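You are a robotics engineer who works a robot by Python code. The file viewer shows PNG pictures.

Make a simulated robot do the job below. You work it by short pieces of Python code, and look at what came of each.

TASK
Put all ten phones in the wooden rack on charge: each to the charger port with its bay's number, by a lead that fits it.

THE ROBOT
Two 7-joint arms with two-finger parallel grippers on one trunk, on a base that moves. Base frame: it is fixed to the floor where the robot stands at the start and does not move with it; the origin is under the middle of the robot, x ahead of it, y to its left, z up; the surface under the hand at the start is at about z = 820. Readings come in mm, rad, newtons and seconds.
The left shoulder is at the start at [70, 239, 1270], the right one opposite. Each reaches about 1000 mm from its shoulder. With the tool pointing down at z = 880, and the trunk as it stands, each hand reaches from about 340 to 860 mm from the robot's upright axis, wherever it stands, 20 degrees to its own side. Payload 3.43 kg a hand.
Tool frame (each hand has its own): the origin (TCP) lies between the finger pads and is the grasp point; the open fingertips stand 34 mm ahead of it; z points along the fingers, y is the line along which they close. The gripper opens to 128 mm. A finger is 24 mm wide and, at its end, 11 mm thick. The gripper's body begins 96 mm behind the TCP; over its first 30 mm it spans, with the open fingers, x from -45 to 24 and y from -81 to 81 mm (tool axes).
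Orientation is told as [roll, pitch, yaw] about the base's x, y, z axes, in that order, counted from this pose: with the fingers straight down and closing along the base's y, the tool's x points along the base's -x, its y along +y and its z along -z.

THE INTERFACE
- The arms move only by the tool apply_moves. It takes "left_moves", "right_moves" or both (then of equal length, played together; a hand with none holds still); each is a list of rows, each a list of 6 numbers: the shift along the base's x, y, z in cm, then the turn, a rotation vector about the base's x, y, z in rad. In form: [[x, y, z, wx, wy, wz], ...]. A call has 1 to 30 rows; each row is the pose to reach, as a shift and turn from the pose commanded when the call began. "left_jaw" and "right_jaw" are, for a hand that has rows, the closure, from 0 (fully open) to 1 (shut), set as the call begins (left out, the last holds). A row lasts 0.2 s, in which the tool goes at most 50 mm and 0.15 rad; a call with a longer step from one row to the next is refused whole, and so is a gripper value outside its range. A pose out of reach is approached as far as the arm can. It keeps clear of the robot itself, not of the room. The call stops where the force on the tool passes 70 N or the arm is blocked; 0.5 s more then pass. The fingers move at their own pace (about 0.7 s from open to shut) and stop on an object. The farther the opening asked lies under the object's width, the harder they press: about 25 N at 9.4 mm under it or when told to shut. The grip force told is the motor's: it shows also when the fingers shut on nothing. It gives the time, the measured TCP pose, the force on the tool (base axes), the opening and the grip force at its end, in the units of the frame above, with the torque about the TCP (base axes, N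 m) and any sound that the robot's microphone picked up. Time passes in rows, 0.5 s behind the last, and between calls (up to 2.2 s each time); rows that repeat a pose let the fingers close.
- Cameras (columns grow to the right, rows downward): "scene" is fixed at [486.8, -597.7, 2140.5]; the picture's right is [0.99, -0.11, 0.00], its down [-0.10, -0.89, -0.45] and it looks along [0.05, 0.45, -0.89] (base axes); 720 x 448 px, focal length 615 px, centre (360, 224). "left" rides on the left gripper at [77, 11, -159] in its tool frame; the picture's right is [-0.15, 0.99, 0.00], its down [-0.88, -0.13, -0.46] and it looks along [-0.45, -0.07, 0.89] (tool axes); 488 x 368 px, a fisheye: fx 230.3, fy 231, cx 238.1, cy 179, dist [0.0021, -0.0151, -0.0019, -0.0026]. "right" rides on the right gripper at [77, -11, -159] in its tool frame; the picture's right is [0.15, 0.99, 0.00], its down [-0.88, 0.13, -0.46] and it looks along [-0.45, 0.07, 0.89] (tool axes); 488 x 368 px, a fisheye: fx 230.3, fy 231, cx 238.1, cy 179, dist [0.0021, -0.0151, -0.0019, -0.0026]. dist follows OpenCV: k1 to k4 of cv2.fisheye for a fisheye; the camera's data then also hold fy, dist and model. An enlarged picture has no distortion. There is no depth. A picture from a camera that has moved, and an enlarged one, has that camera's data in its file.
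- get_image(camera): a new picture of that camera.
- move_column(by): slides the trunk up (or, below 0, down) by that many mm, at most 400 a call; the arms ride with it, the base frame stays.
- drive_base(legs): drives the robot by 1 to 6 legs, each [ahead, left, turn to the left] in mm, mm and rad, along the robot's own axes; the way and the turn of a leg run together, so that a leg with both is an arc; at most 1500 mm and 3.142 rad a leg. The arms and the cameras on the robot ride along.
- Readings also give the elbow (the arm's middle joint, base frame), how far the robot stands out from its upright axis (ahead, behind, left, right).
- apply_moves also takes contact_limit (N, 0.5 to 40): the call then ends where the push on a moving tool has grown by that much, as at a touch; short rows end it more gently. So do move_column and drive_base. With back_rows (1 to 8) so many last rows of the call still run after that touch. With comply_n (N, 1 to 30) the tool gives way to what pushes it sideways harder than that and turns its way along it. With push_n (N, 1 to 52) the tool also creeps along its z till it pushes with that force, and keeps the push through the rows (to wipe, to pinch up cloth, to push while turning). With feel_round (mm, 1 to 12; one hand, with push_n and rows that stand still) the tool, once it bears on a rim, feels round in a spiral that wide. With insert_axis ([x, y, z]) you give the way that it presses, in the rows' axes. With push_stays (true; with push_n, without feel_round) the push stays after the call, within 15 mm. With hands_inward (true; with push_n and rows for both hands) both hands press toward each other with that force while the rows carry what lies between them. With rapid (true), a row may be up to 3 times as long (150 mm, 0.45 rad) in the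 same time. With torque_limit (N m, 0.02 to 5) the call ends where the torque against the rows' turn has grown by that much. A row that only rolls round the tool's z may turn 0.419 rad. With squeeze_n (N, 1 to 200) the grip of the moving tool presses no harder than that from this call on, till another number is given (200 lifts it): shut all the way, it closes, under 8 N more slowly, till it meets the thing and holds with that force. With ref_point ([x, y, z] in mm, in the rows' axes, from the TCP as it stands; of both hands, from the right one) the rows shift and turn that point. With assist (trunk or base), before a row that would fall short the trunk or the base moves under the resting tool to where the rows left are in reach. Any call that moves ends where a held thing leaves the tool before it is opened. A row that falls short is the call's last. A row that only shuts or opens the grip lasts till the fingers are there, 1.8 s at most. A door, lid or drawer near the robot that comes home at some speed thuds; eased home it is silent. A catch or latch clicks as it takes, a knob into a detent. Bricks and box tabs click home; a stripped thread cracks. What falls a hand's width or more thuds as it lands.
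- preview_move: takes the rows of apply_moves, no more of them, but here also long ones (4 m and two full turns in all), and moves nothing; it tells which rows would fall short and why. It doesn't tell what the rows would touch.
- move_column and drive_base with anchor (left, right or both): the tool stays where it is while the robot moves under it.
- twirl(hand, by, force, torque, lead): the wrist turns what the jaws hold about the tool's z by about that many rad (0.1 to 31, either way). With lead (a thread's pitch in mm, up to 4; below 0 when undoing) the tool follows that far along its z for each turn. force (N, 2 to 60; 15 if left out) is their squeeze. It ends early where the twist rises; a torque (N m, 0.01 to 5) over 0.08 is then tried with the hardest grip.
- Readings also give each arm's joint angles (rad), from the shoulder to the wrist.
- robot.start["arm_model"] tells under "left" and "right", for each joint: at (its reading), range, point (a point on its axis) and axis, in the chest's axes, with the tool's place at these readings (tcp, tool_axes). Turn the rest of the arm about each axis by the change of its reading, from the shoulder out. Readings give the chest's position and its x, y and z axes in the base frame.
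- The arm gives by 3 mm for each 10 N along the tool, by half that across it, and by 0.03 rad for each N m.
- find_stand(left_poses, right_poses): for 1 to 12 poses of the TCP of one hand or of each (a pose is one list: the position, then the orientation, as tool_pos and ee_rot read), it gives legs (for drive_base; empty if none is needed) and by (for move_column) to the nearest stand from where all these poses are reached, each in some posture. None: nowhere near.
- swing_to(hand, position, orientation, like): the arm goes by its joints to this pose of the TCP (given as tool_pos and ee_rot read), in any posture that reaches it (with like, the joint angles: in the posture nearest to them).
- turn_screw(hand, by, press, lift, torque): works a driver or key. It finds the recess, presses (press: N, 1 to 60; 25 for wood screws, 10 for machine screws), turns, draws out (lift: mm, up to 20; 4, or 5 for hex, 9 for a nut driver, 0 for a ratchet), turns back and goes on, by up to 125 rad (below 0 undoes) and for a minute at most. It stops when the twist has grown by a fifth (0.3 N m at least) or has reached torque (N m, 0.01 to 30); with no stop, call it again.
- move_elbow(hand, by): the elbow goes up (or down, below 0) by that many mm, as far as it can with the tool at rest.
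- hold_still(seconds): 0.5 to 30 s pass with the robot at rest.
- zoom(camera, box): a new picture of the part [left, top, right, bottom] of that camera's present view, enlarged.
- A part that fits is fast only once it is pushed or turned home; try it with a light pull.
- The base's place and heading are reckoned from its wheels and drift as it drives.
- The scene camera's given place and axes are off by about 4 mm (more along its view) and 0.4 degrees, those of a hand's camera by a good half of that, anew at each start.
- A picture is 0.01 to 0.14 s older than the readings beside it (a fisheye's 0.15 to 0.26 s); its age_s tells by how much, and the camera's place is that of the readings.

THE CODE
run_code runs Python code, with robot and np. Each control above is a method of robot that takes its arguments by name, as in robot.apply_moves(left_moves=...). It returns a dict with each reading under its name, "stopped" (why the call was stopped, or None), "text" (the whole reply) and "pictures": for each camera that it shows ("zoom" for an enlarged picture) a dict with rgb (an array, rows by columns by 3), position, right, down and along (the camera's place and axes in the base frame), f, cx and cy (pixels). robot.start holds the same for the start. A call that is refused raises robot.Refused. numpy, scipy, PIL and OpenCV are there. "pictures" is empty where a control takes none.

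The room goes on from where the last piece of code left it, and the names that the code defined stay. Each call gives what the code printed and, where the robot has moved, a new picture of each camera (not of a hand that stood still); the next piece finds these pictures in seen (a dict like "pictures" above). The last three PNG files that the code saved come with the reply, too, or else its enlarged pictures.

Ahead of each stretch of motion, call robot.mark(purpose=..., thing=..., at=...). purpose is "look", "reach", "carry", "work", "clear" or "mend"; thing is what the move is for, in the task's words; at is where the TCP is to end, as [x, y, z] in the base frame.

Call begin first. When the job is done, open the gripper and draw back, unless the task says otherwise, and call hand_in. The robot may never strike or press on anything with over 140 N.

Request:
begin()

```text
The code runs in /workdir/runs/start0.
time_s: 0.0
left_tool_pos: [720.1, 203.2, 1182.1]
left_ee_rot: [0.0, 0.001, -0.001]
left_wrist_force: [0.3, 0.1, 0.3]
left_torque: [-0.02, 0.01, 0.02]
left_grip_width: 128.0
left_grasp_force: 0.0
left_joint angles: [1.648, 0.464, -1.269, 1.239, 1.522, -1.909, 0.775]
left_elbow: [465.8, 404.3, 1311.0]
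right_tool_pos: [464.3, -355.4, 1093.9]
right_ee_rot: [0.001, -0.001, -0.001]
right_wrist_force: [-0.5, 0.8, 0.1]
right_torque: [0.01, -0.03, 0.04]
right_grip_width: 128.1
right_grasp_force: 0.1
right_joint angles: [-0.648, 2.162, 0.565, 2.208, -1.281, 1.169, -2.218]
right_elbow: [246.5, -583.3, 1454.4]
trunk travel left (down, up): [-750.0, 190.0]
robot x, y, heading: [0.6, 2.9, 0.003]
stands out: [777.0, 299.0, 487.0, 673.0]
chest position: [5.5, -1.5, 1269.3]
chest axes: [[1.0, 0.0, -0.0041], [0.0, 1.0, 0.0008], [0.0041, -0.0008, 1.0]]
at 0 s; pictures: scene, right, left
```

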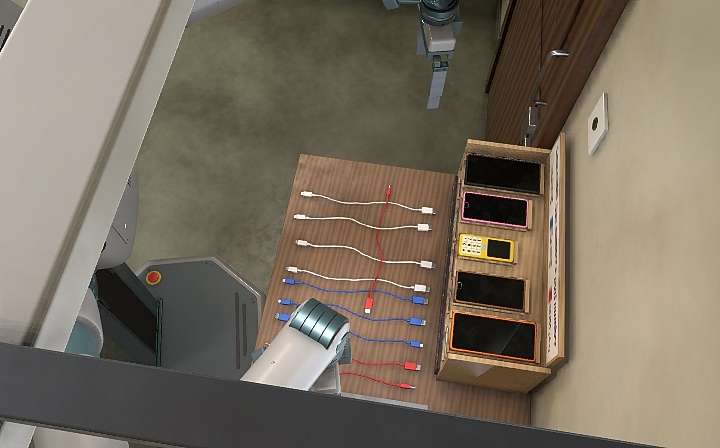

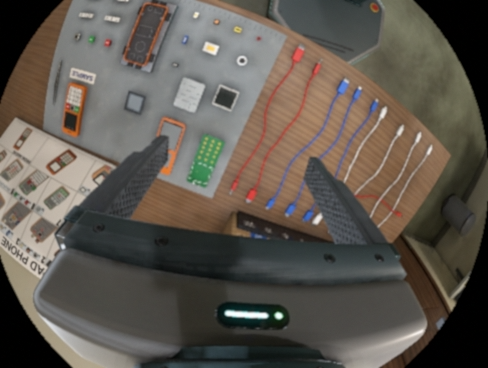

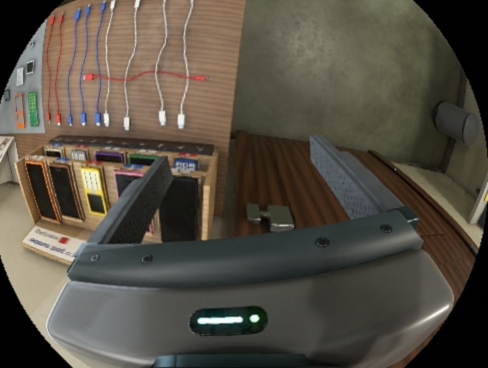

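```python
import numpy as np, cv2
from PIL import Image
print(robot.start.keys())
for k,v in robot.start['pictures'].items():
    print(k,{a:b for a,b in v.items() if a!='rgb'})
print(robot.start['arm_model'])
r=robot.zoom(camera='scene',box=[400,120,600,420])
Image.fromarray(r['pictures']['zoom']['rgb']).save('a.png')
print({a:b for a,b in r['pictures']['zoom'].items() if a!='rgb'}, r['pictures']['zoom']['rgb'].shape)
r=robot.zoom(camera='scene',box=[260,160,460,410])
Image.fromarray(r['pictures']['zoom']['rgb']).save('b.png')
r=robot.zoom(camera='left',box=[10,110,230,270])
Image.fromarray(r['pictures']['zoom']['rgb']).save('c.png')
print({a:b for a,b in r['pictures']['zoom'].items() if a!='rgb'}, r['pictures']['zoom']['rgb'].shape)
```

```text
dict_keys(['stopped', 'text', 'time_s', 'left_tool_pos', 'left_ee_rot', 'left_wrist_force', 'left_torque', 'left_grip_width', 'left_grasp_force', 'left_joint angles', 'left_elbow', 'right_tool_pos', 'right_ee_rot', 'right_wrist_force', 'right_torque', 'right_grip_width', 'right_grasp_force', 'right_joint angles', 'right_elbow', 'trunk travel left (down, up)', 'robot x, y, heading', 'stands out', 'chest position', 'chest axes', 'pictures', 'arm_model'])
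scene {'position': array([ 486.8, -597.7, 2140.5]), 'right': array([ 0.9937, -0.1123,  0.    ]), 'down': array([-0.1002, -0.8868, -0.4512]), 'along': array([ 0.0507,  0.4484, -0.8924]), 'f': 615.4, 'cx': 360.0, 'cy': 224.0, 'age_s': 0.015}
right {'position': array([ 389.9, -366.6, 1253.7]), 'right': array([-0.1448,  0.9894,  0.0015]), 'down': array([0.88  , 0.1281, 0.4572]), 'along': array([ 0.4523,  0.0675, -0.8893]), 'f': 230.3, 'cx': 238.1, 'cy': 179.0, 'fy': 231.0, 'dist': array([ 0.0021, -0.0151, -0.0019, -0.0026]), 'model': 'fisheye', 'age_s': 0.189}
left {'position': array([ 644.8,  215.4, 1339.7]), 'right': array([0.1459, 0.9893, 0.002 ]), 'down': array([ 0.8815, -0.1309,  0.4537]), 'along': array([ 0.4491, -0.0643, -0.8911]), 'f': 230.3, 'cx': 238.1, 'cy': 179.0, 'fy': 231.0, 'dist': array([ 0.0021, -0.0151, -0.0019, -0.0026]), 'model': 'fisheye', 'age_s': 0.177}
{'left': {'at': [1.64707, 0.46461, -1.26833, 1.23849, 1.52263, -1.90904, 0.77562], 'range': [[-1.15192, 2.96706], [-0.40143, 2.56563], [-2.56563, 2.56563], [0.03491, 2.51327], [-2.86234, 2.86234], [-2.00713, 2.00713], [-3.00197, 3.00197]], 'point': [[64.8, 164.3, 0.5], [64.8, 240.4, 0.4], [179.3, 298.0, 9.6], [459.7, 404.5, 41.9], [555.1, 356.3, 76.9], [708.8, 205.2, 154.1], [709.2, 205.2, 99.1]], 'axis': [[0.0, -1.0, 0.0008], [-0.0803, 0.0008, 0.9968], [-0.8911, -0.4481, -0.0715], [0.2097, -0.2671, -0.9406], [-0.6711, 0.6603, -0.3372], [-0.7002, -0.714, -0.0046], [-0.0072, 0.0007, 1.0]], 'slides': [False, False, False, False, False, False, False], 'tcp': [710.5, 205.1, -81.9], 'tool_axes': [[-1.0, -0.0001, -0.0072], [-0.0001, 1.0, -0.0007], [0.0072, -0.0007, -1.0]]}, 'right': {'at': [-0.64717, 2.16211, 0.56601, 2.20732, -1.2809, 1.1692, -2.21849], 'range': [[-1.15192, 2.96706], [-0.40143, 2.56563], [-2.56563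, 2.56563], [0.03491, 2.51327], [-2.86234, 2.86234], [-2.00713, 2.00713], [-3.00197, 3.00197]], 'point': [[64.8, -162.3, 0.8], [64.8, -238.5, 0.8], [107.7, -345.1, 58.2], [238.7, -584.2, 187.3], [326.0, -521.2, 154.5], [454.0, -353.3, 66.1], [454.5, -353.3, 11.1]], 'axis': [[0.0, -1.0, 0.0008], [-0.8003, 0.0005, 0.5996], [0.3342, -0.8299, 0.4467], [-0.009, 0.4712, 0.882], [0.5593, 0.7335, -0.3862], [-0.7969, 0.604, -0.0068], [0.0085, 0.0, -1.0]], 'slides': [False, False, False, False, False, False, False], 'tcp': [456.0, -353.3, -169.9], 'tool_axes': [[-1.0, 0.0008, -0.0085], [0.0008, 1.0, 0.0], [0.0085, 0.0, -1.0]]}}
{'position': array([ 486.8, -597.7, 2140.5]), 'right': array([ 0.9937, -0.1123,  0.    ]), 'down': array([-0.1002, -0.8868, -0.4512]), 'along': array([ 0.0507,  0.4484, -0.8924]), 'f': 919.0, 'cx': 182.4, 'cy': 155.3, 'age_s': 0.015} (448, 720, 3)
{'position': array([ 644.8,  215.4, 1339.7]), 'right': array([0.1459, 0.9893, 0.002 ]), 'down': array([ 0.8815, -0.1309,  0.4537]), 'along': array([ 0.4491, -0.0643, -0.8911]), 'f': 274.8, 'cx': 497.4, 'cy': 215.6, 'age_s': 0.177} (488, 488, 3)
at 0 s; pictures: a.png, b.png, c.png
```

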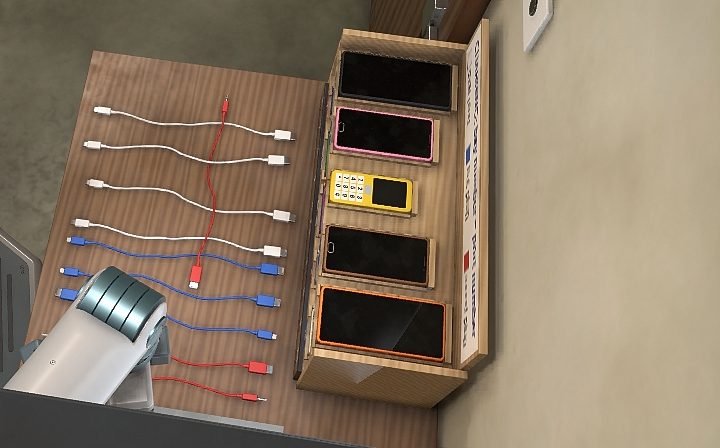

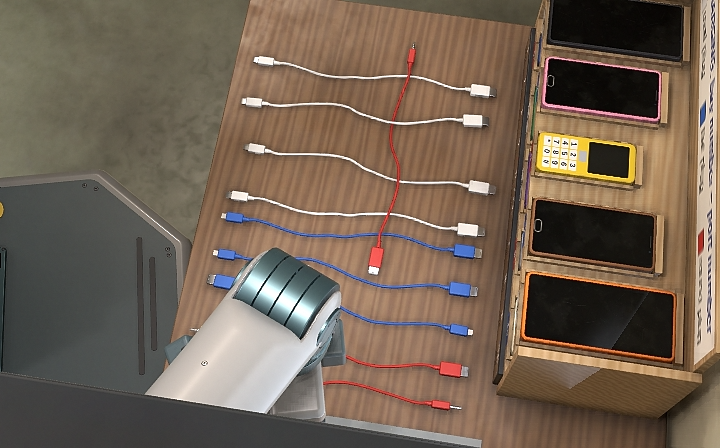

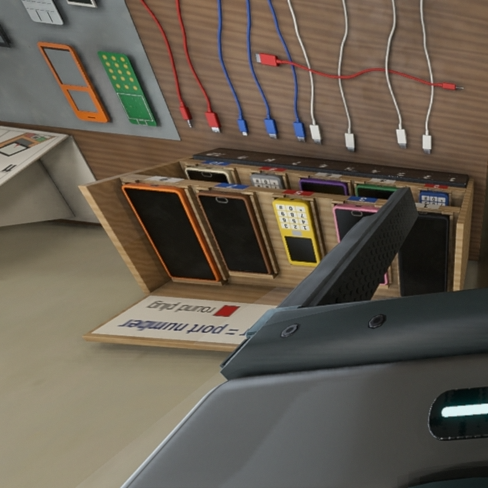

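```python
def Z(cam,box,name):
    r=robot.zoom(camera=cam,box=box)
    p=r['pictures']['zoom']
    Image.fromarray(p['rgb']).save(name)
    return p
p=Z('left',[30,125,130,205],'a.png')
p=Z('left',[120,125,220,205],'b.png')
p=Z('scene',[500,130,600,390],'c.png')
Image.fromarray(np.rot90(p['rgb'],1)).save('c.png')
```

```text
at 0 s; pictures: a.png, b.png, c.png
```

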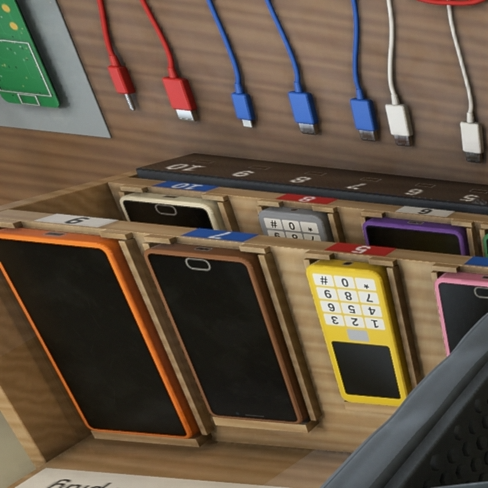

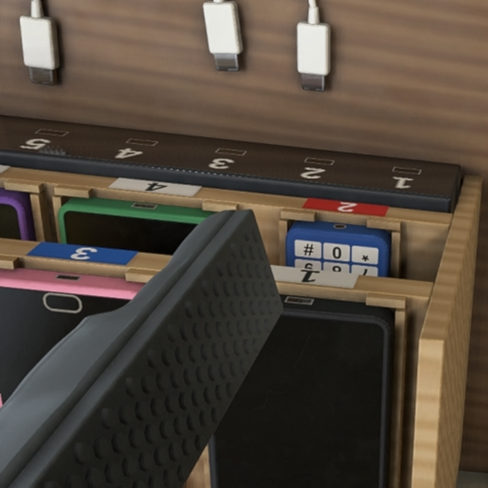

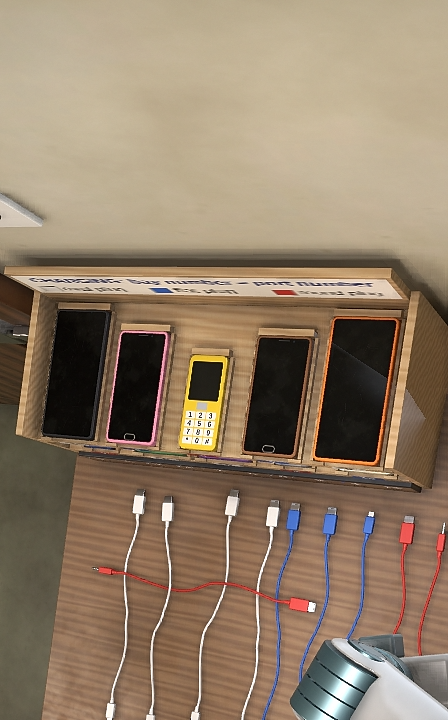

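```python
from scipy.spatial.transform import Rotation as Rot
from scipy.optimize import least_squares
np.set_printoptions(precision=2,suppress=True,linewidth=160)
def ray(p,u,v):
    x=(u-p['cx'])/p['f']; y=(v-p['cy'])/p.get('fy',p['f'])
    if p.get('model')=='fisheye':
        td=np.hypot(x,y); k=p['dist']; t=td
        for _ in range(20):
            t=td/(1+k[0]*t**2+k[1]*t**4+k[2]*t**6+k[3]*t**8)
        s=np.tan(t)/max(td,1e-9); x*=s;y*=s
    d=x*np.array(p['right'])+y*np.array(p['down'])+np.array(p['along'])
    return np.array(p['position'],float),d/np.linalg.norm(d)
def proj(p,P):
    d=np.array(P,float)-p['position']
    x,y,z=d@p['right'],d@p['down'],d@p['along']
    if p.get('model')=='fisheye':
        r=np.hypot(x,y); t=np.arctan2(r,z);k=p['dist']
        td=t*(1+k[0]*t**2+k[1]*t**4+k[2]*t**6+k[3]*t**8)
        return np.array([p['cx']+p['f']*td*x/r,p['cy']+p['fy']*td*y/r])
    return np.array([p['cx']+p['f']*x/z,p['cy']+p.get('fy',p['f'])*y/z])
def onplane(p,u,v,val,ax=2):
    o,d=ray(p,u,v); return o+d*(val-o[ax])/d[ax]
def tri(*obs):
    A=np.zeros((3,3));b=np.zeros(3);R=[]
    for p,u,v in obs:
        o,d=ray(p,u,v);M=np.eye(3)-np.outer(d,d);A+=M;b+=M@o;R.append((o,M))
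    X=np.linalg.solve(A,b)
    return X,[round(float(np.linalg.norm(M@(X-o))),2) for o,M in R]
S1=Z('scene',[410,125,560,275],'a.png')
S2=Z('scene',[400,255,550,405],'b.png')
L1=Z('left',[30,125,130,205],'t.png')
L2=Z('left',[120,125,220,205],'t.png')
import os; os.remove('t.png')
R1=Z('right',[200,160,340,260],'c.png')
```

```text
at 0 s; pictures: a.png, b.png, c.png
```

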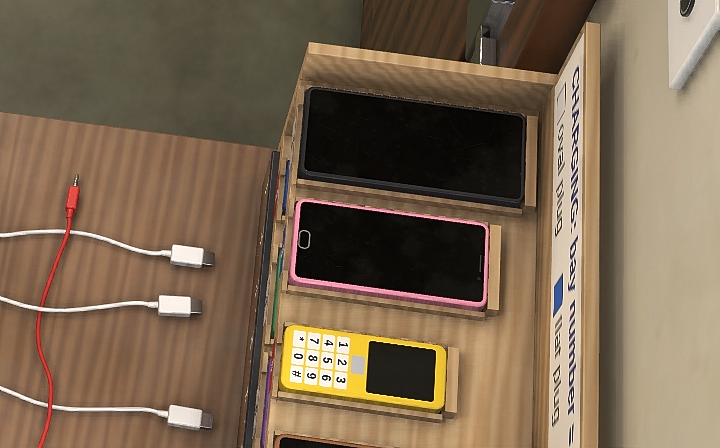

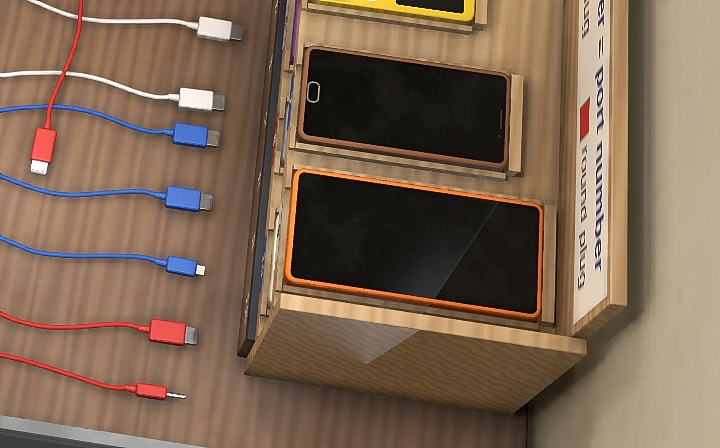

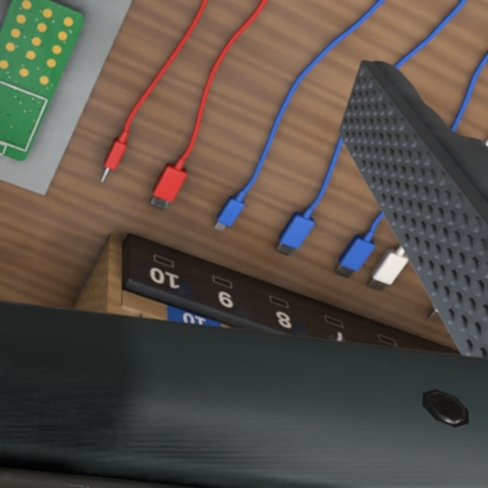

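```python
print('round tip',tri((S2,186,397),(R1,102,181),(L1,133,108)))
print('redA',tri((S2,197,337),(R1,158,206),(L1,187,119)))
print('micro',tri((S2,205,271),(R1,218,228),(L1,248,126)))
print('blueA',tri((S2,213,203),(R1,284,251),(L1,310,132)))
print('p10',tri((R1,163,261),(L1,184,157)))
print('num10',tri((R1,165,277),(L1,183,166)))
print('num9',tri((R1,226,299),(L1,240,173)))
print('num8',tri((R1,285,320),(L1,298,179)))
print('bar top right',tri((S2,245,356),(R1,122,289),(L1,139,172)))
print('orange front right',tri((S2,287,280),(L1,0,232)))
print('orange front left',tri((S2,296,171),(L1,118,241)))
print('orange back right',tri((S2,540,317),(L1,88,429)))
print('orange back left',tri((S2,541,205),(L1,196,436)))
print('yellow fl',tri((S1,286,326),(L1,381,267)),'fr',tri((S1,281,388),(L1,308,263)))
print('yellow bl',tri((S1,446,347),(L1,408,401)),'br',tri((S1,441,408),(L1,342,397)))
print('bar top left',tri((S1,274,152),(L2,452,205)))
print('rack top left front',tri((S1,309,43),(L2,432,340)))
for i,(u,v) in enumerate([(408,171),(320,162),(231,153),(141,143),(52,133)]):
    print(i+1,onplane(L2,u,v,730,0))
```

```text
round tip (array([ 642.08, -340.19,  828.15]), [6.76, 6.01, 3.51])
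redA (array([ 656.57, -299.39,  828.76]), [7.02, 5.72, 3.64])
micro (array([ 669.96, -253.06,  826.89]), [7.55, 6.62, 3.24])
blueA (array([ 683.09, -202.61,  826.99]), [6.62, 5.87, 2.42])
p10 (array([ 687.85, -296.74,  851.09]), [0.81, 0.81])
num10 (array([ 694.35, -294.33,  859.02]), [1.39, 1.39])
num9 (array([ 706.36, -249.8 ,  860.17]), [1.19, 1.19])
num8 (array([ 718.33, -205.  ,  860.37]), [1.47, 1.47])
bar top right (array([ 687.08, -321.62,  874.44]), [11.01, 8.85, 6.34])
orange front right (array([ 698.55, -301.31,  984.39]), [4.14, 4.14])
orange front left (array([ 716.23, -230.26,  984.9 ]), [3.07, 3.07])
orange back right (array([ 850.  , -343.83,  991.02]), [2.63, 2.63])
orange back left (array([ 869.4 , -271.37,  988.4 ]), [2.99, 2.99])
yellow fl (array([757.96, -66.46, 990.69]), [1.69, 1.69]) fr (array([ 747.22, -112.13,  990.17]), [2.93, 2.93])
yellow bl (array([863.2 , -95.32, 991.46]), [0.31, 0.31]) br (array([ 850.56, -139.9 ,  992.57]), [1.63, 1.63])
bar top left (array([803.6 , 135.87, 885.37]), [3.58, 3.58])
rack top left front (array([ 807.98,  142.7 , 1024.11]), [0.24, 0.24])
1 [ 730.    157.41 1067.63]
2 [ 730.    126.22 1045.62]
3 [ 730.     89.49 1019.8 ]
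4 [730.    45.06 987.58]
5 [730.    -8.18 948.86]
at 0 s; pictures: none, as the robot has not moved
```

```python
def projN(p,P):
    d=np.array(P,float)-p['position']
    x,y,z=d@p['right'],d@p['down'],d@p['along']
    if p.get('model')=='fisheye':
        r=np.hypot(x,y); t=np.arctan2(r,z);k=p['dist']
        td=t*(1+k[0]*t**2+k[1]*t**4+k[2]*t**6+k[3]*t**8)
        return np.stack([p['cx']+p['f']*td*x/r,p['cy']+p['fy']*td*y/r],-1)
    return np.stack([p['cx']+p['f']*x/z,p['cy']+p.get('fy',p['f'])*y/z],-1)
def zoomraw(cam,box):
    return robot.zoom(camera=cam,box=[int(b) for b in box])['pictures']['zoom']
def tiles(cam,box,step):
    T=[]
    x0,y0,x1,y1=box
    W,H=(720,448) if cam=='scene' else (488,368)
    sx,sy=step
    for y in np.arange(y0,y1,sy*0.85):
        for x in np.arange(x0,x1,sx*0.85):
            xa=min(max(x,0),W-sx);ya=min(max(y,0),H-sy)
            try: T.append(zoomraw(cam,[xa,ya,xa+sx,ya+sy]))
            except Exception as e: print('skip',xa,ya,str(e)[:80])
    return T
def render(T,P):
    out=np.zeros(P.shape[:2]+(3,),np.uint8);best=np.full(P.shape[:2],-1e9)
    for p in T:
        uv=projN(p,P).astype(np.float32);h,w=p['rgb'].shape[:2]
        m=np.minimum(np.minimum(uv[...,0],w-1-uv[...,0]),np.minimum(uv[...,1],h-1-uv[...,1]))
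        im=cv2.remap(p['rgb'],uv[...,0]-0.5,uv[...,1]-0.5,cv2.INTER_CUBIC)
        k=(m>0)&(m>best)&(im.sum(-1)>0);out[k]=im[k];best[k]=m[k]
    return out
TH=np.radians(-15.0);O=np.array([688.,-297.,0])
def RF():
    return np.array([[np.cos(TH),-np.sin(TH),0],[np.sin(TH),np.cos(TH),0],[0,0,1]])
def r2b(q): return np.array(q,float)@RF().T+O
def b2r(P): return (np.array(P,float)-O)@RF()
def top(T,u0,u1,v0,v1,z,s,grid=50,name=None):
    # up = +u, left = +v
    vs=v1-(np.arange(int((v1-v0)*s))+.5)/s;us=u1-(np.arange(int((u1-u0)*s))+.5)/s
    V,U=np.meshgrid(vs,us);im=render(T,r2b(np.stack([U,V,np.full_like(U,z)],-1))).copy()
    if grid:
        for v in np.arange(np.ceil(v0/grid)*grid,v1,grid):
            x=int((v1-v)*s);cv2.line(im,(x,0),(x,8),(255,255,0),1);cv2.putText(im,'%g'%v,(x-10,20),0,0.4,(255,255,0),1)
        for u in np.arange(np.ceil(u0/grid)*grid,u1,grid):
            y=int((u1-u)*s);cv2.line(im,(0,y),(8,y),(255,255,0),1);cv2.putText(im,'%g'%u,(10,y+4),0,0.4,(255,255,0),1)
            for v in np.arange(np.ceil(v0/grid)*grid,v1,grid):
                cv2.circle(im,(int((v1-v)*s),y),1,(0,255,0),-1)
    if name: Image.fromarray(im).save(name)
    return im
TS0=tiles('scene',[250,140,520,400],(120,75))
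TL0=tiles('left',[20,0,240,220],(80,80))
TR0=tiles('right',[200,30,440,240],(80,80))
top(TS0,-340,40,-110,480,824,2,name='a.png');top(TL0,-340,40,-110,480,824,2,name='b.png');top(TR0,-340,40,-110,480,824,2,name='c.png');
```

```text
at 0 s; pictures: a.png, b.png, c.png
```

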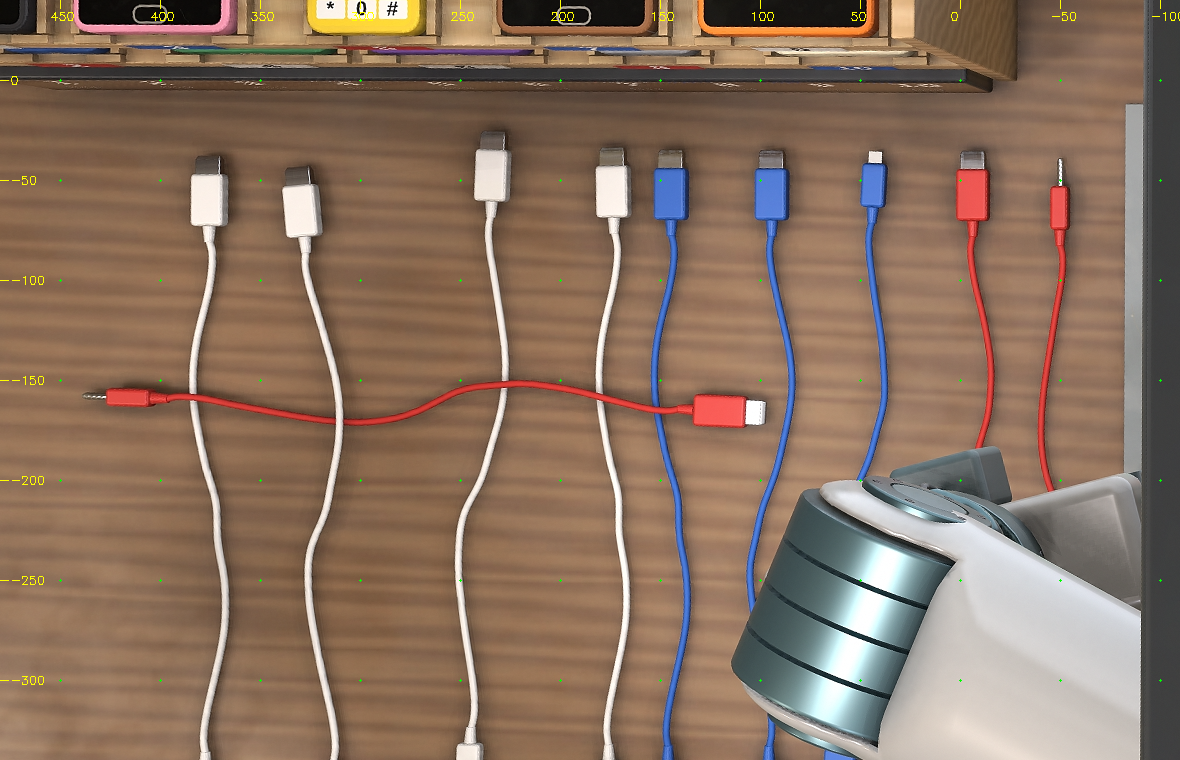

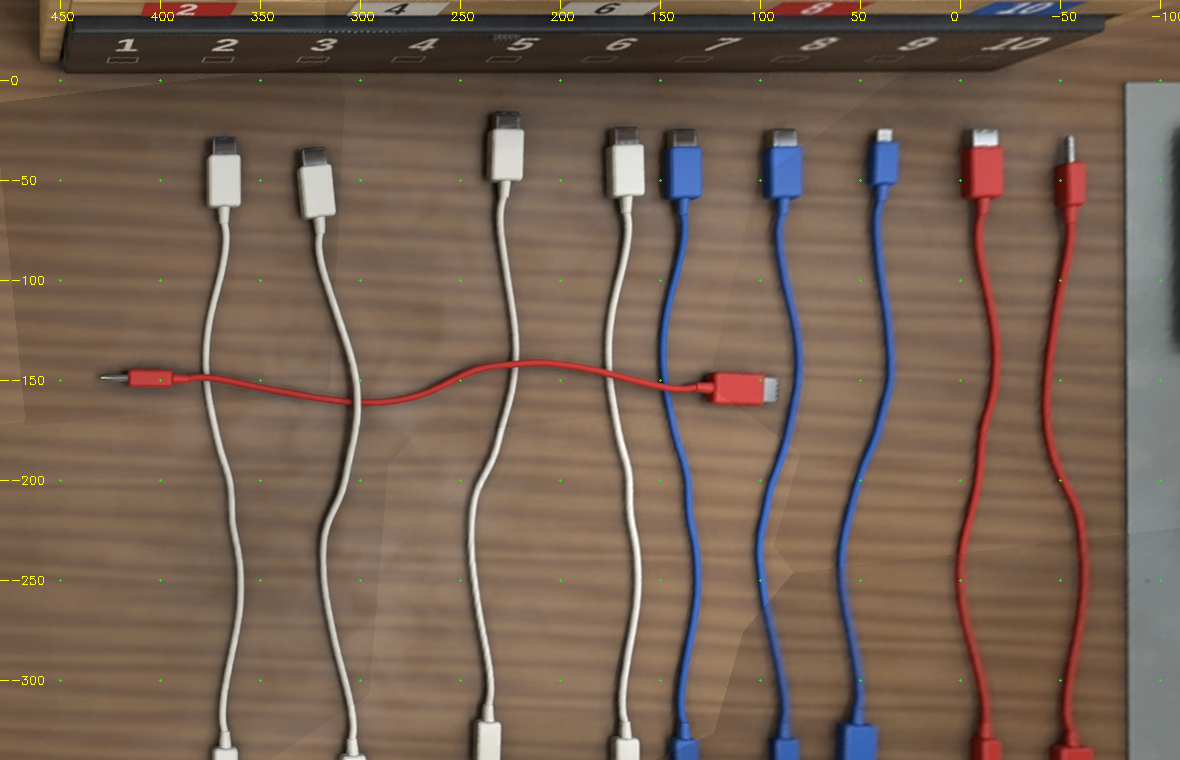

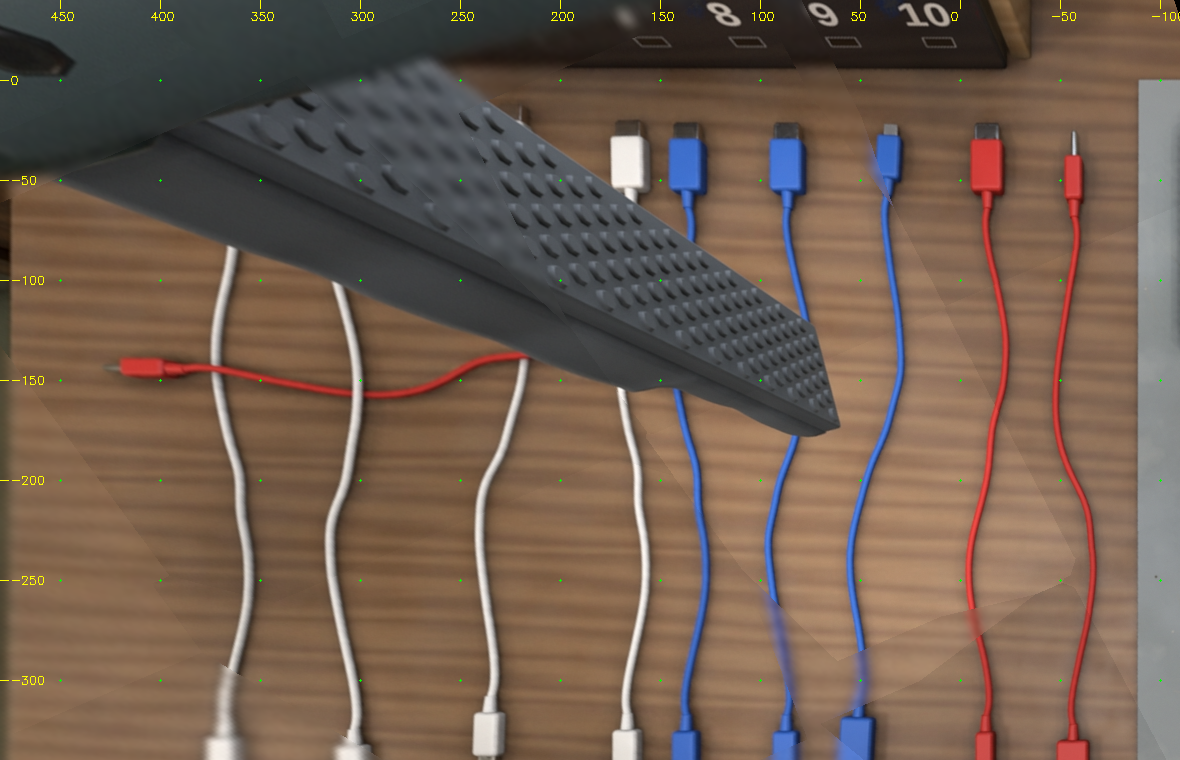

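```python
R0=np.diag([-1.,1,-1])
def toolR(rpy): return Rot.from_euler('xyz',rpy).as_matrix()@R0
st=robot.start
top(TL0,-420,-250,-110,480,824,2,name='a.png')
Rr=toolR(st['right_ee_rot']);pr=np.array(st['right_tool_pos'])
pc=st['pictures']['right']
print('cam in tool',Rr.T@(pc['position']-pr),[np.round(Rr.T@pc[k],4).tolist() for k in('right','down','along')])
Rl=toolR(st['left_ee_rot']);pl=np.array(st['left_tool_pos']);pc=st['pictures']['left']
print('cam in tool',Rl.T@(pc['position']-pl),[np.round(Rl.T@pc[k],4).tolist() for k in('right','down','along')])
TF=tiles('right',[40,110,420,280],(80,80))
ims=[]
for yy in(-64,64):
    s=5;xs=40-(np.arange(80*s)+.5)/s;zs=-110+(np.arange(160*s)+.5)/s
    X,Zz=np.meshgrid(xs,zs)
    im=render(TF,np.stack([X,np.full_like(X,yy),Zz],-1)@Rr.T+pr).copy()
    for x in(-12,0,12): cv2.line(im,(int((40-x)*s),0),(int((40-x)*s),800),(0,255,0),1)
    for z in(-96,-50,0,34): cv2.line(im,(0,int((z+110)*s)),(400,int((z+110)*s)),(255,255,0),1)
    ims.append(im)
Image.fromarray(np.hstack(ims)).save('b.png')
Z('scene',[400,0,480,125],'c.png');
```

```text
cam in tool [  74.23  -11.11 -159.89] [[0.1458, 0.9893, -0.0007], [-0.8803, 0.1294, -0.4562], [-0.4513, 0.0671, 0.8898]]
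cam in tool [  75.47   12.12 -157.52] [[-0.1449, 0.9894, -0.0021], [-0.8812, -0.13, -0.4546], [-0.4501, -0.0639, 0.8907]]
at 0 s; pictures: a.png, b.png, c.png
```

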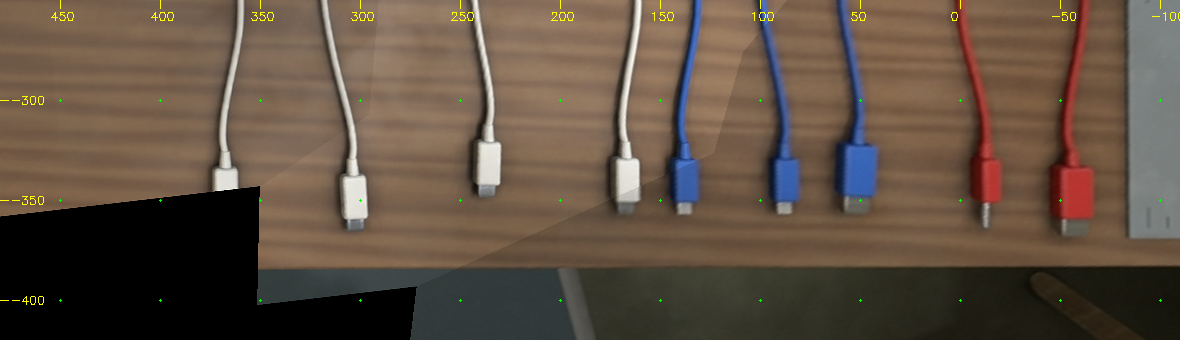

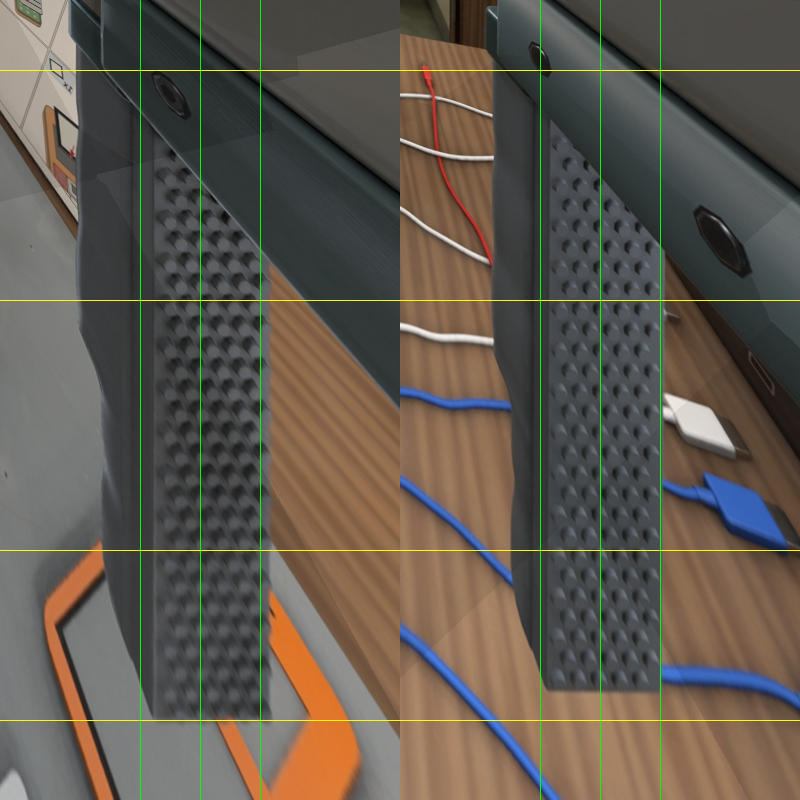

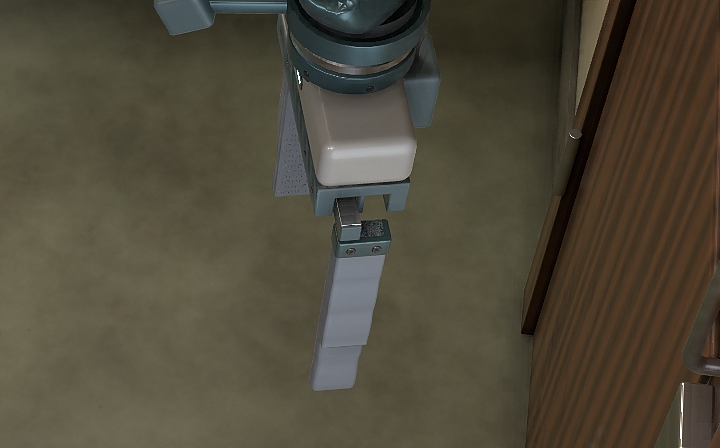

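```python
from scipy.spatial.transform import Slerp
from scipy.interpolate import PchipInterpolator
r=robot.zoom(camera='right',box=[200,100,280,180]);print(r.keys());print(r['text'])
def Rt(yaw,tilt,roll=0):
    return Rot.from_euler('z',TH+np.radians(yaw)).as_matrix()@Rot.from_euler('y',-np.radians(tilt)).as_matrix()@Rot.from_euler('x',np.radians(roll)).as_matrix()@R0
CMD={h:(np.array(st[h+'_tool_pos'],float),toolR(st[h+'_ee_rot'])) for h in('left','right')}
LAST=dict(st)
def path(h,wps,vmax=42,wmax=0.135,nmin=2,n=None):
    # wps: list of (pos, R); smooth path through them, eased at both ends
    P=[CMD[h][0]]+[np.array(w[0],float) for w in wps];Rs=[CMD[h][1]]+[w[1] for w in wps]
    rr=Rot.from_matrix(np.array(Rs))
    d=[max(np.linalg.norm(P[i+1]-P[i])/vmax,(rr[i+1]*rr[i].inv()).magnitude()/wmax,1e-3) for i in range(len(wps))]
    t=np.r_[0,np.cumsum(d)]
    f=PchipInterpolator(t,np.array(P)) if len(wps)>1 else (lambda s:P[0]+np.outer(s/t[-1],P[1]-P[0]))
    sl=Slerp(t,rr)
    N=n or max(nmin,int(np.ceil(t[-1]+1.0)))
    while True:
        w=np.ones(N)
        if N>=4: w[0]=0.55;w[-1]=0.4
        if N>=8: w[1]=0.9;w[-2]=0.8
        s=np.clip(np.cumsum(w)/w.sum()*t[-1],0,t[-1])
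        pp=f(s);q=sl(s)
        dp=np.linalg.norm(np.diff(np.vstack([P[0],pp]),axis=0),axis=1).max()
        qq=Rot.concatenate([rr[0],q]);dr=(qq[1:]*qq[:-1].inv()).magnitude().max()
        if dp<49 and dr<0.148: break
        N+=1
    return [(pp[i],q[i].as_matrix()) for i in range(N)]
def rows(h,poses):
    p0,Rc=CMD[h]
    return [list(map(float,np.r_[(p-p0)/10,Rot.from_matrix(R@Rc.T).as_rotvec()])) for p,R in poses]
def preview(h,poses):
    r=robot.preview_move(**{h+'_moves':rows(h,poses)});print(r['text']);return r
Rview=Rt(0,30)
ps=path('right',[(r2b([-160,90,1040]),Rt(0,24)),(r2b([-130,300,960]),Rt(0,30)),(r2b([-75,321,852]),Rt(0,30))]);print(len(ps))
preview('right',ps)
Rleft=Rot.from_euler('z',np.radians(-55)).as_matrix()@Rot.from_euler('y',-np.radians(15)).as_matrix()@R0
ps=path('left',[([560,480,1170],Rleft)]);print(len(ps));preview('left',ps)
seq=[(r2b([-40,415,880]),Rt(0,30)),(r2b([-150,380,950]),Rt(-90,15)),(r2b([-330,370,856]),Rt(-180,10)),(r2b([-200,380,950]),Rt(-90,10)),(r2b([-20,404,1015]),Rt(0,10)),(r2b([-40,0,880]),Rt(0,30)),(r2b([-150,0,950]),Rt(-90,15)),(r2b([-330,-50,856]),Rt(-180,10))]
preview('right',seq[:5]);preview('right',seq[5:]);
```

```text
dict_keys(['stopped', 'text', '5.80 times; it has an f, cx and cy of its own', 'pictures'])
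5.80 times; it has an f, cx and cy of its own
16
right hand would fall short: row 7, 8, 9, 10, 11, 12, 13, 14, 15, 16 (row 7: joint 1, 2 at its end (1 is at the shoulder); short by 40.0 mm and 0.017 rad; another posture of the arm reaches the last pose; with assist the robot looks for a place from which the rows are in reach)
9
every row is in reach
right hand would fall short: row 1, 2, 3, 4, 5 (row 1: joint 1, 2 at its end (1 is at the shoulder); short by 371.0 mm and 0.349 rad; the last pose is in reach with the trunk moved by -150.0 mm; with assist the robot looks for a place from which the rows are in reach)
right hand would fall short: row 1, 2, 3 (row 1: joint 1, 2 at its end (1 is at the shoulder); short by 46.0 mm and 0.087 rad; another posture of the arm reaches the last pose; with assist the robot looks for a place from which the rows are in reach)
at 0 s; pictures: scene, 079_zoom.png
```

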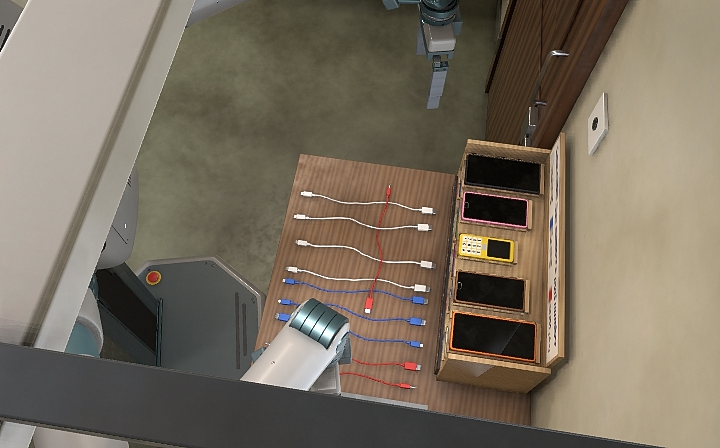

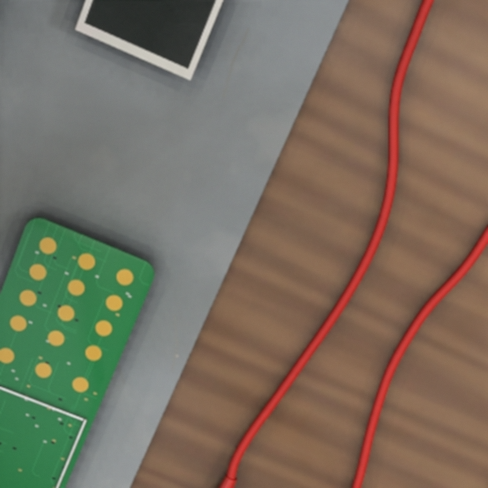

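```python
AM=st['arm_model']
CH=[np.array(st['chest position'],float),np.array(st['chest axes'],float).T]
def fk(h,q,ch=None):
    ch=ch or CH
    m=AM[h];R=np.eye(3);t=np.zeros(3);pts=[]
    for i in range(7):
        a=np.array(m['axis'][i]);a=a/np.linalg.norm(a);p=np.array(m['point'][i])
        pts.append(ch[1]@(R@p+t)+ch[0])
        Ri=Rot.from_rotvec(a*(q[i]-m['at'][i])).as_matrix()
        t=t+R@(p-Ri@p);R=R@Ri
    return ch[1]@(R@np.array(m['tcp'])+t)+ch[0],ch[1]@R@np.array(m['tool_axes']).T,np.array(pts)
def ik(h,p,R,q0,ch=None,wq=0.3,qn=None):
    rg=np.array(AM[h]['range']);qn=np.array(q0) if qn is None else qn
    def f(q):
        P,Rq,_=fk(h,q,ch);return np.r_[P-p,200*Rot.from_matrix(Rq@R.T).as_rotvec(),wq*(q-qn)]
    s=least_squares(f,np.clip(q0,rg[:,0]+.06,rg[:,1]-.06),bounds=(rg[:,0]+.05,rg[:,1]-.05))
    return s.x,np.linalg.norm(s.fun[:6])
for h in('left','right'):
    P,R,pts=fk(h,st[h+'_joint angles']);print(P,st[h+'_tool_pos'],pts[3])
tests=[('A1',[-30,415,880],0,30),('near1',[-330,400,856],-180,10),('P1',[-5,404,1015],0,10),('P2',[-5,385,950],0,10),('A5',[-30,231,880],0,30),('near5',[-330,231,856],-180,10),('A10',[-30,0,880],0,30),('near10',[-330,-50,856],-180,10),('P9',[-5,35,1015],0,10)]
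for h,q0 in(('left',st['left_joint angles']),('right',[1.0,0.6,1.0,1.5,-1.2,-1.5,-0.5]),('right',[1.0,0.6,1.0,1.5,-1.2,1.5,-0.5])):
    print(h)
    q=np.array(q0,float)
    for nm,pp,yw,tl in tests:
        qq=q.copy()
        if yw: qq[6]+=(-3.1 if h=='left' else 3.1)
        q1,e=ik(h,r2b(pp),Rt(yw,tl),qq)
        if not yw:q=q1
        print(nm,q1,round(e,1),fk(h,q1)[2][3])
```

```text
[ 715.72  203.34 1185.05] [720.1, 203.2, 1182.1] [ 465.44  402.72 1309.99]
[ 460.25 -354.76 1096.56] [464.3, -355.4, 1093.9] [ 245.1  -585.89 1454.95]
left
A1 [ 1.17  0.46 -1.41  1.45  0.85 -1.12  0.81] 0.0 [ 438.17  401.49 1118.56]
near1 [ 1.16  0.67 -1.54  1.97  1.34 -1.58 -2.1 ] 0.0 [ 396.98  479.54 1128.36]
P1 [ 1.41  0.26 -1.3   1.08  1.24 -1.55  0.52] 0.0 [ 488.46  318.72 1211.61]
P2 [ 1.33  0.23 -1.33  1.06  1.19 -1.46  0.53] 0.0 [ 484.62  304.56 1176.81]
A5 [ 1.12  0.15 -1.39  1.41  0.68 -1.3   1.  ] 0.0 [ 459.12  269.51 1089.43]
near5 [ 1.05  0.3  -1.45  1.92  1.25 -1.74 -1.82] 0.0 [ 434.46  336.46 1063.6 ]
A10 [ 1.2  -0.35 -1.57  0.96  0.73 -1.24  1.17] 1.8 [ 434.39   60.74 1127.2 ]
near10 [ 1.04 -0.34 -1.55  1.39  1.21 -1.69 -1.69] 0.0 [ 409.98   66.92 1070.57]
P9 [ 1.53 -0.35 -1.57  0.76  1.39 -1.37  0.87] 18.4 [ 460.91   60.74 1252.76]
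right
A1 [ 0.9  -0.35 -0.64  0.88 -0.13 -1.49  0.96] 0.0 [ 395.85  -74.24 1043.61]
near1 [ 0.17 -0.35 -0.39  1.87 -0.06 -1.96  2.95] 217.0 [168.04 -80.87 882.79]
P1 [ 1.37 -0.35 -0.69  0.44  0.49 -1.63  0.86] 0.0 [ 462.44  -72.94 1215.89]
P2 [ 1.24 -0.29 -0.73  0.57  0.46 -1.61  0.88] 0.0 [ 460.14  -96.74 1159.81]
A5 [ 0.79  0.14 -0.85  1.53  0.22 -1.71  1.04] 0.0 [ 389.81 -276.8   984.85]
near5 [-0.05 -0.35 -0.29  2.19 -0.34 -1.96  2.95] 149.6 [ 81.38 -83.91 869.59]
A10 [ 0.6   0.6  -0.65  1.88  0.42 -1.65  0.93] 0.0 [ 297.02 -464.42  981.94]
near10 [-0.14 -0.35  0.18  2.45 -0.47 -1.96  2.88] 94.6 [ 47.22 -97.96 864.9 ]
P9 [ 1.06  0.54 -0.77  1.6   0.93 -1.96  0.96] 0.0 [ 412.1  -441.2  1104.58]
right
A1 [ 1.1  -0.2  -1.21  0.88 -2.71  1.44 -1.86] 0.0 [ 445.12 -124.83 1094.13]
near1 [ 0.81 -0.18 -1.07  1.42 -2.3   1.94  1.55] 0.0 [ 382.25 -133.43  994.19]
P1 [ 1.41 -0.32 -0.94  0.44 -2.39  1.59 -2.23] 0.0 [ 467.17  -81.68 1224.87]
P2 [ 1.29 -0.25 -0.97  0.57 -2.42  1.56 -2.19] 0.0 [ 468.01 -109.49 1172.9 ]
A5 [ 0.93  0.24 -1.08  1.53 -2.73  1.64 -1.9 ] 0.0 [ 418.06 -311.77 1027.86]
near5 [ 0.78  0.22 -1.12  1.91 -2.09  1.96  1.69] 0.0 [ 377.58 -304.96  976.55]
A10 [ 0.78  0.74 -0.97  1.88 -2.58  1.53 -1.99] 0.0 [ 319.74 -507.73 1044.61]
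near10 [ 0.6   0.94 -0.99  2.32 -1.95  1.75  1.47] 0.0 [ 241.02 -568.99 1052.49]
P9 [ 1.1   0.58 -0.85  1.6  -2.15  1.91 -2.15] 0.0 [ 412.45 -452.45 1120.13]
at 0 s; pictures: none, as the robot has not moved
```

```python
EX={}
for h in('left','right'):
    Rr=toolR(st[h+'_ee_rot']);pr=np.array(st[h+'_tool_pos']);pc=st['pictures'][h]
    Rc=np.array([pc[k] for k in('right','down','along')]).T
    EX[h]=(Rr.T@(pc['position']-pr),Rr.T@Rc)
def meas(h,r=None):
    r=r or LAST
    return np.array(r[h+'_tool_pos'],float),toolR(r[h+'_ee_rot'])
def ypr(R):
    a=Rot.from_matrix(RF().T@R@R0).as_euler('ZYX',degrees=True);return np.array([a[0],-a[1],a[2]])
def rep(h,r):
    p,R=meas(h,r);pc,Rc=CMD[h]
    print(h,'t=%.1f'%r['time_s'],'stop:',r['stopped'],'| tcp(r)',b2r(p),'ypr',ypr(R),'| err',(p-pc)@RF(),np.degrees(Rot.from_matrix(R@Rc.T).as_rotvec()@RF()),'| F(r)',np.array(r[h+'_wrist_force'])@RF(),'w',r[h+'_grip_width'],'gf',r[h+'_grasp_force'])
def play(h,poses,jaw=None,verbose=False,**kw):
    global LAST
    while poses:
        part,poses=poses[:30],poses[30:]
        a={h+'_moves':rows(h,part)}
        if jaw is not None:a[h+'_jaw']=float(jaw)
        r=robot.apply_moves(**a,**kw);LAST=r
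        CMD[h]=(np.array(part[-1][0]),part[-1][1])
        if r['stopped'] or verbose: print(r['text'])
        rep(h,r)
        if r['stopped']:
            CMD[h]=meas(h,r);break
    return r
def go(h,wps,jaw=None,vmax=42,n=None,**kw): return play(h,path(h,wps,vmax=vmax,n=n),jaw,**kw)
def J(w): return 1-w/128.
def mark(purpose,thing,at): robot.mark(purpose=purpose,thing=thing,at=[float(x) for x in at])
def front(T,v0,v1,z0,z1,u,s,grid=20,name=None):
    vs=v1-(np.arange(int((v1-v0)*s))+.5)/s;zs=z1-(np.arange(int((z1-z0)*s))+.5)/s
    V,Zz=np.meshgrid(vs,zs);im=render(T,r2b(np.stack([np.full_like(V,u),V,Zz],-1))).copy()
    if grid:
        for v in np.arange(np.ceil(v0/grid)*grid,v1,grid):
            x=int((v1-v)*s);cv2.line(im,(x,0),(x,8),(255,255,0),1);cv2.putText(im,'%g'%v,(x-10,20),0,0.35,(255,255,0),1)
        for z in np.arange(np.ceil(z0/grid)*grid,z1,grid):
            y=int((z1-z)*s);cv2.line(im,(0,y),(8,y),(255,255,0),1);cv2.putText(im,'%g'%z,(10,y+4),0,0.35,(255,255,0),1)
    if name: Image.fromarray(im).save(name)
    return im
FR={}
FR['L0']=tiles('left',[20,0,440,280],(80,80))
mark('reach','big plug of the first white lead',r2b([-62,368,853]))
r=go('left',[(r2b([-160,430,1060]),Rt(0,25))],verbose=True)
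FR['L1']=tiles('left',[20,0,400,260],(80,80))
front(FR['L1'],140,470,815,1030,8,3.5,name='a.png');
```

```text
time_s: 2.4
left_tool_pos: [643.1, 162.3, 1059.4]
left_ee_rot: [0.0, -0.438, -0.258]
left_wrist_force: [-0.3, 0.9, -0.4]
left_torque: [-0.02, 0.02, -0.02]
left_grip_width: 128.0
left_grasp_force: 0.0
left_joint angles: [1.428, 0.714, -1.351, 2.0, 1.15, -1.491, 0.998]
left_elbow: [413.6, 496.7, 1222.3]
right_tool_pos: [464.4, -355.1, 1094.0]
right_ee_rot: [0.001, -0.001, -0.001]
right_wrist_force: [0.2, -0.5, 0.0]
right_torque: [0.0, 0.03, -0.04]
right_grip_width: 128.1
right_grasp_force: 0.0
right_joint angles: [-0.644, 2.162, 0.569, 2.203, -1.272, 1.175, -2.224]
right_elbow: [243.2, -587.5, 1448.9]
left joints allow a turn about the tool's z of: [4.189, -2.269]
trunk travel left (down, up): [-750.0, 190.0]
robot x, y, heading: [0.6, 2.9, 0.003]
stands out: [686.0, 299.0, 571.0, 673.0]
chest position: [4.4, 0.2, 1266.3]
chest axes: [[1.0, 0.0, -0.0037], [0.0, 1.0, 0.0005], [0.0037, -0.0005, 1.0]]
left t=2.4 stop: None | tcp(r) [-162.25  432.03 1059.4 ] ypr [ 0.22 25.1   0.  ] | err [-2.25  2.03 -0.6 ] [ 0.   -0.1   0.22] | F(r) [-0.52  0.79 -0.4 ] w 128.0 gf 0.0
at 2 s; pictures: scene, left, a.png
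```

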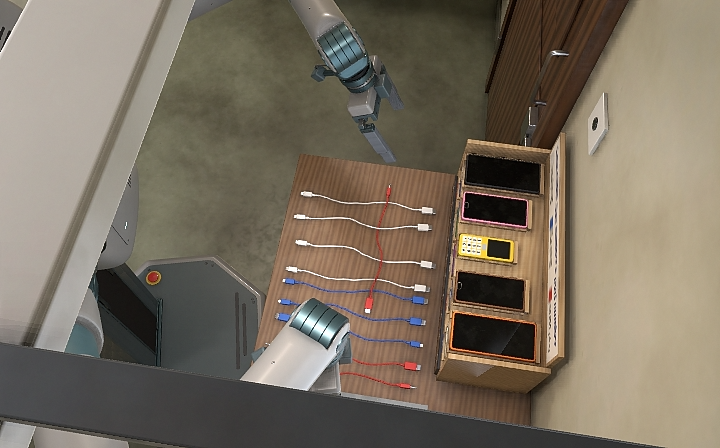

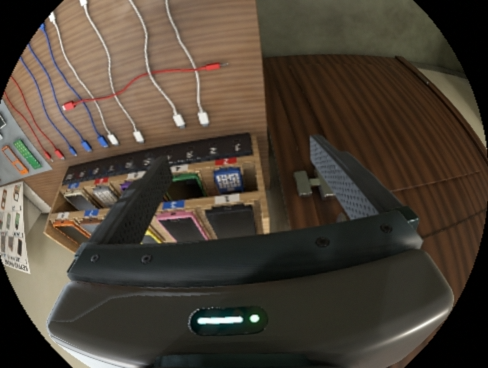

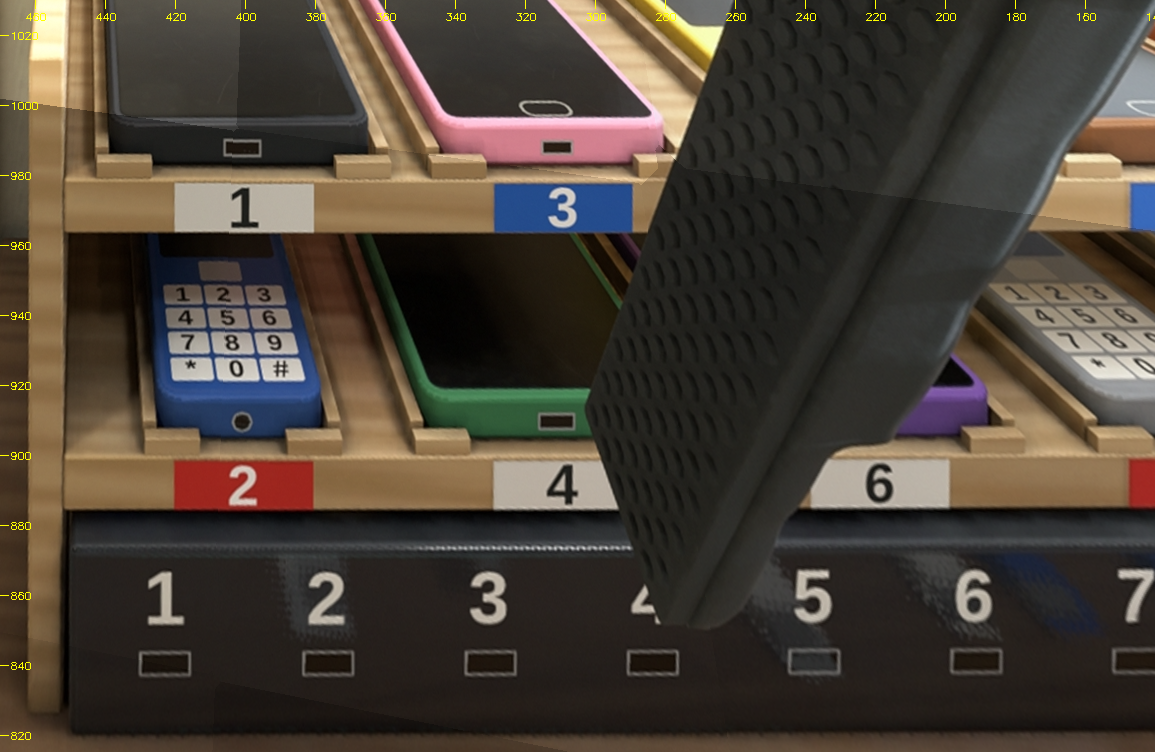

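```python
RD={'L1':dict(LAST),'L0':dict(st)}
r=go('left',[(r2b([-112,376,950]),Rt(0,25))],jaw=J(90))
FR['L2']=tiles('left',[20,0,400,260],(80,80));RD['L2']=dict(LAST)
print(b2r(FR['L2'][0]['position']), b2r(r['pictures']['left']['position']))
front(FR['L2'],140,470,815,1030,8,3.5,name='a.png');top(FR['L2'],-220,20,130,470,824,3.5,name='b.png');top(FR['L1'],-220,20,130,470,824,3.5,name='c.png');
```

```text
left t=4.0 stop: None | tcp(r) [-113.78  377.51  951.3 ] ypr [ 0.16 25.04  0.11] | err [-1.78  1.51  1.3 ] [ 0.1  -0.04  0.21] | F(r) [ 0.28 -0.65 -0.1 ] w 90.0 gf 0.1
Traceback (most recent call last):
  File "code10", line 5, in <module>
    print(b2r(FR['L2'][0]['position']), b2r(r['pictures']['left']['position']))
                                            ~~~~~~~~~~~~~^^^^^^^^
KeyError: 'left'
at 4 s; pictures: scene, left, 168_zoom.png, 169_zoom.png, 170_zoom.png
```

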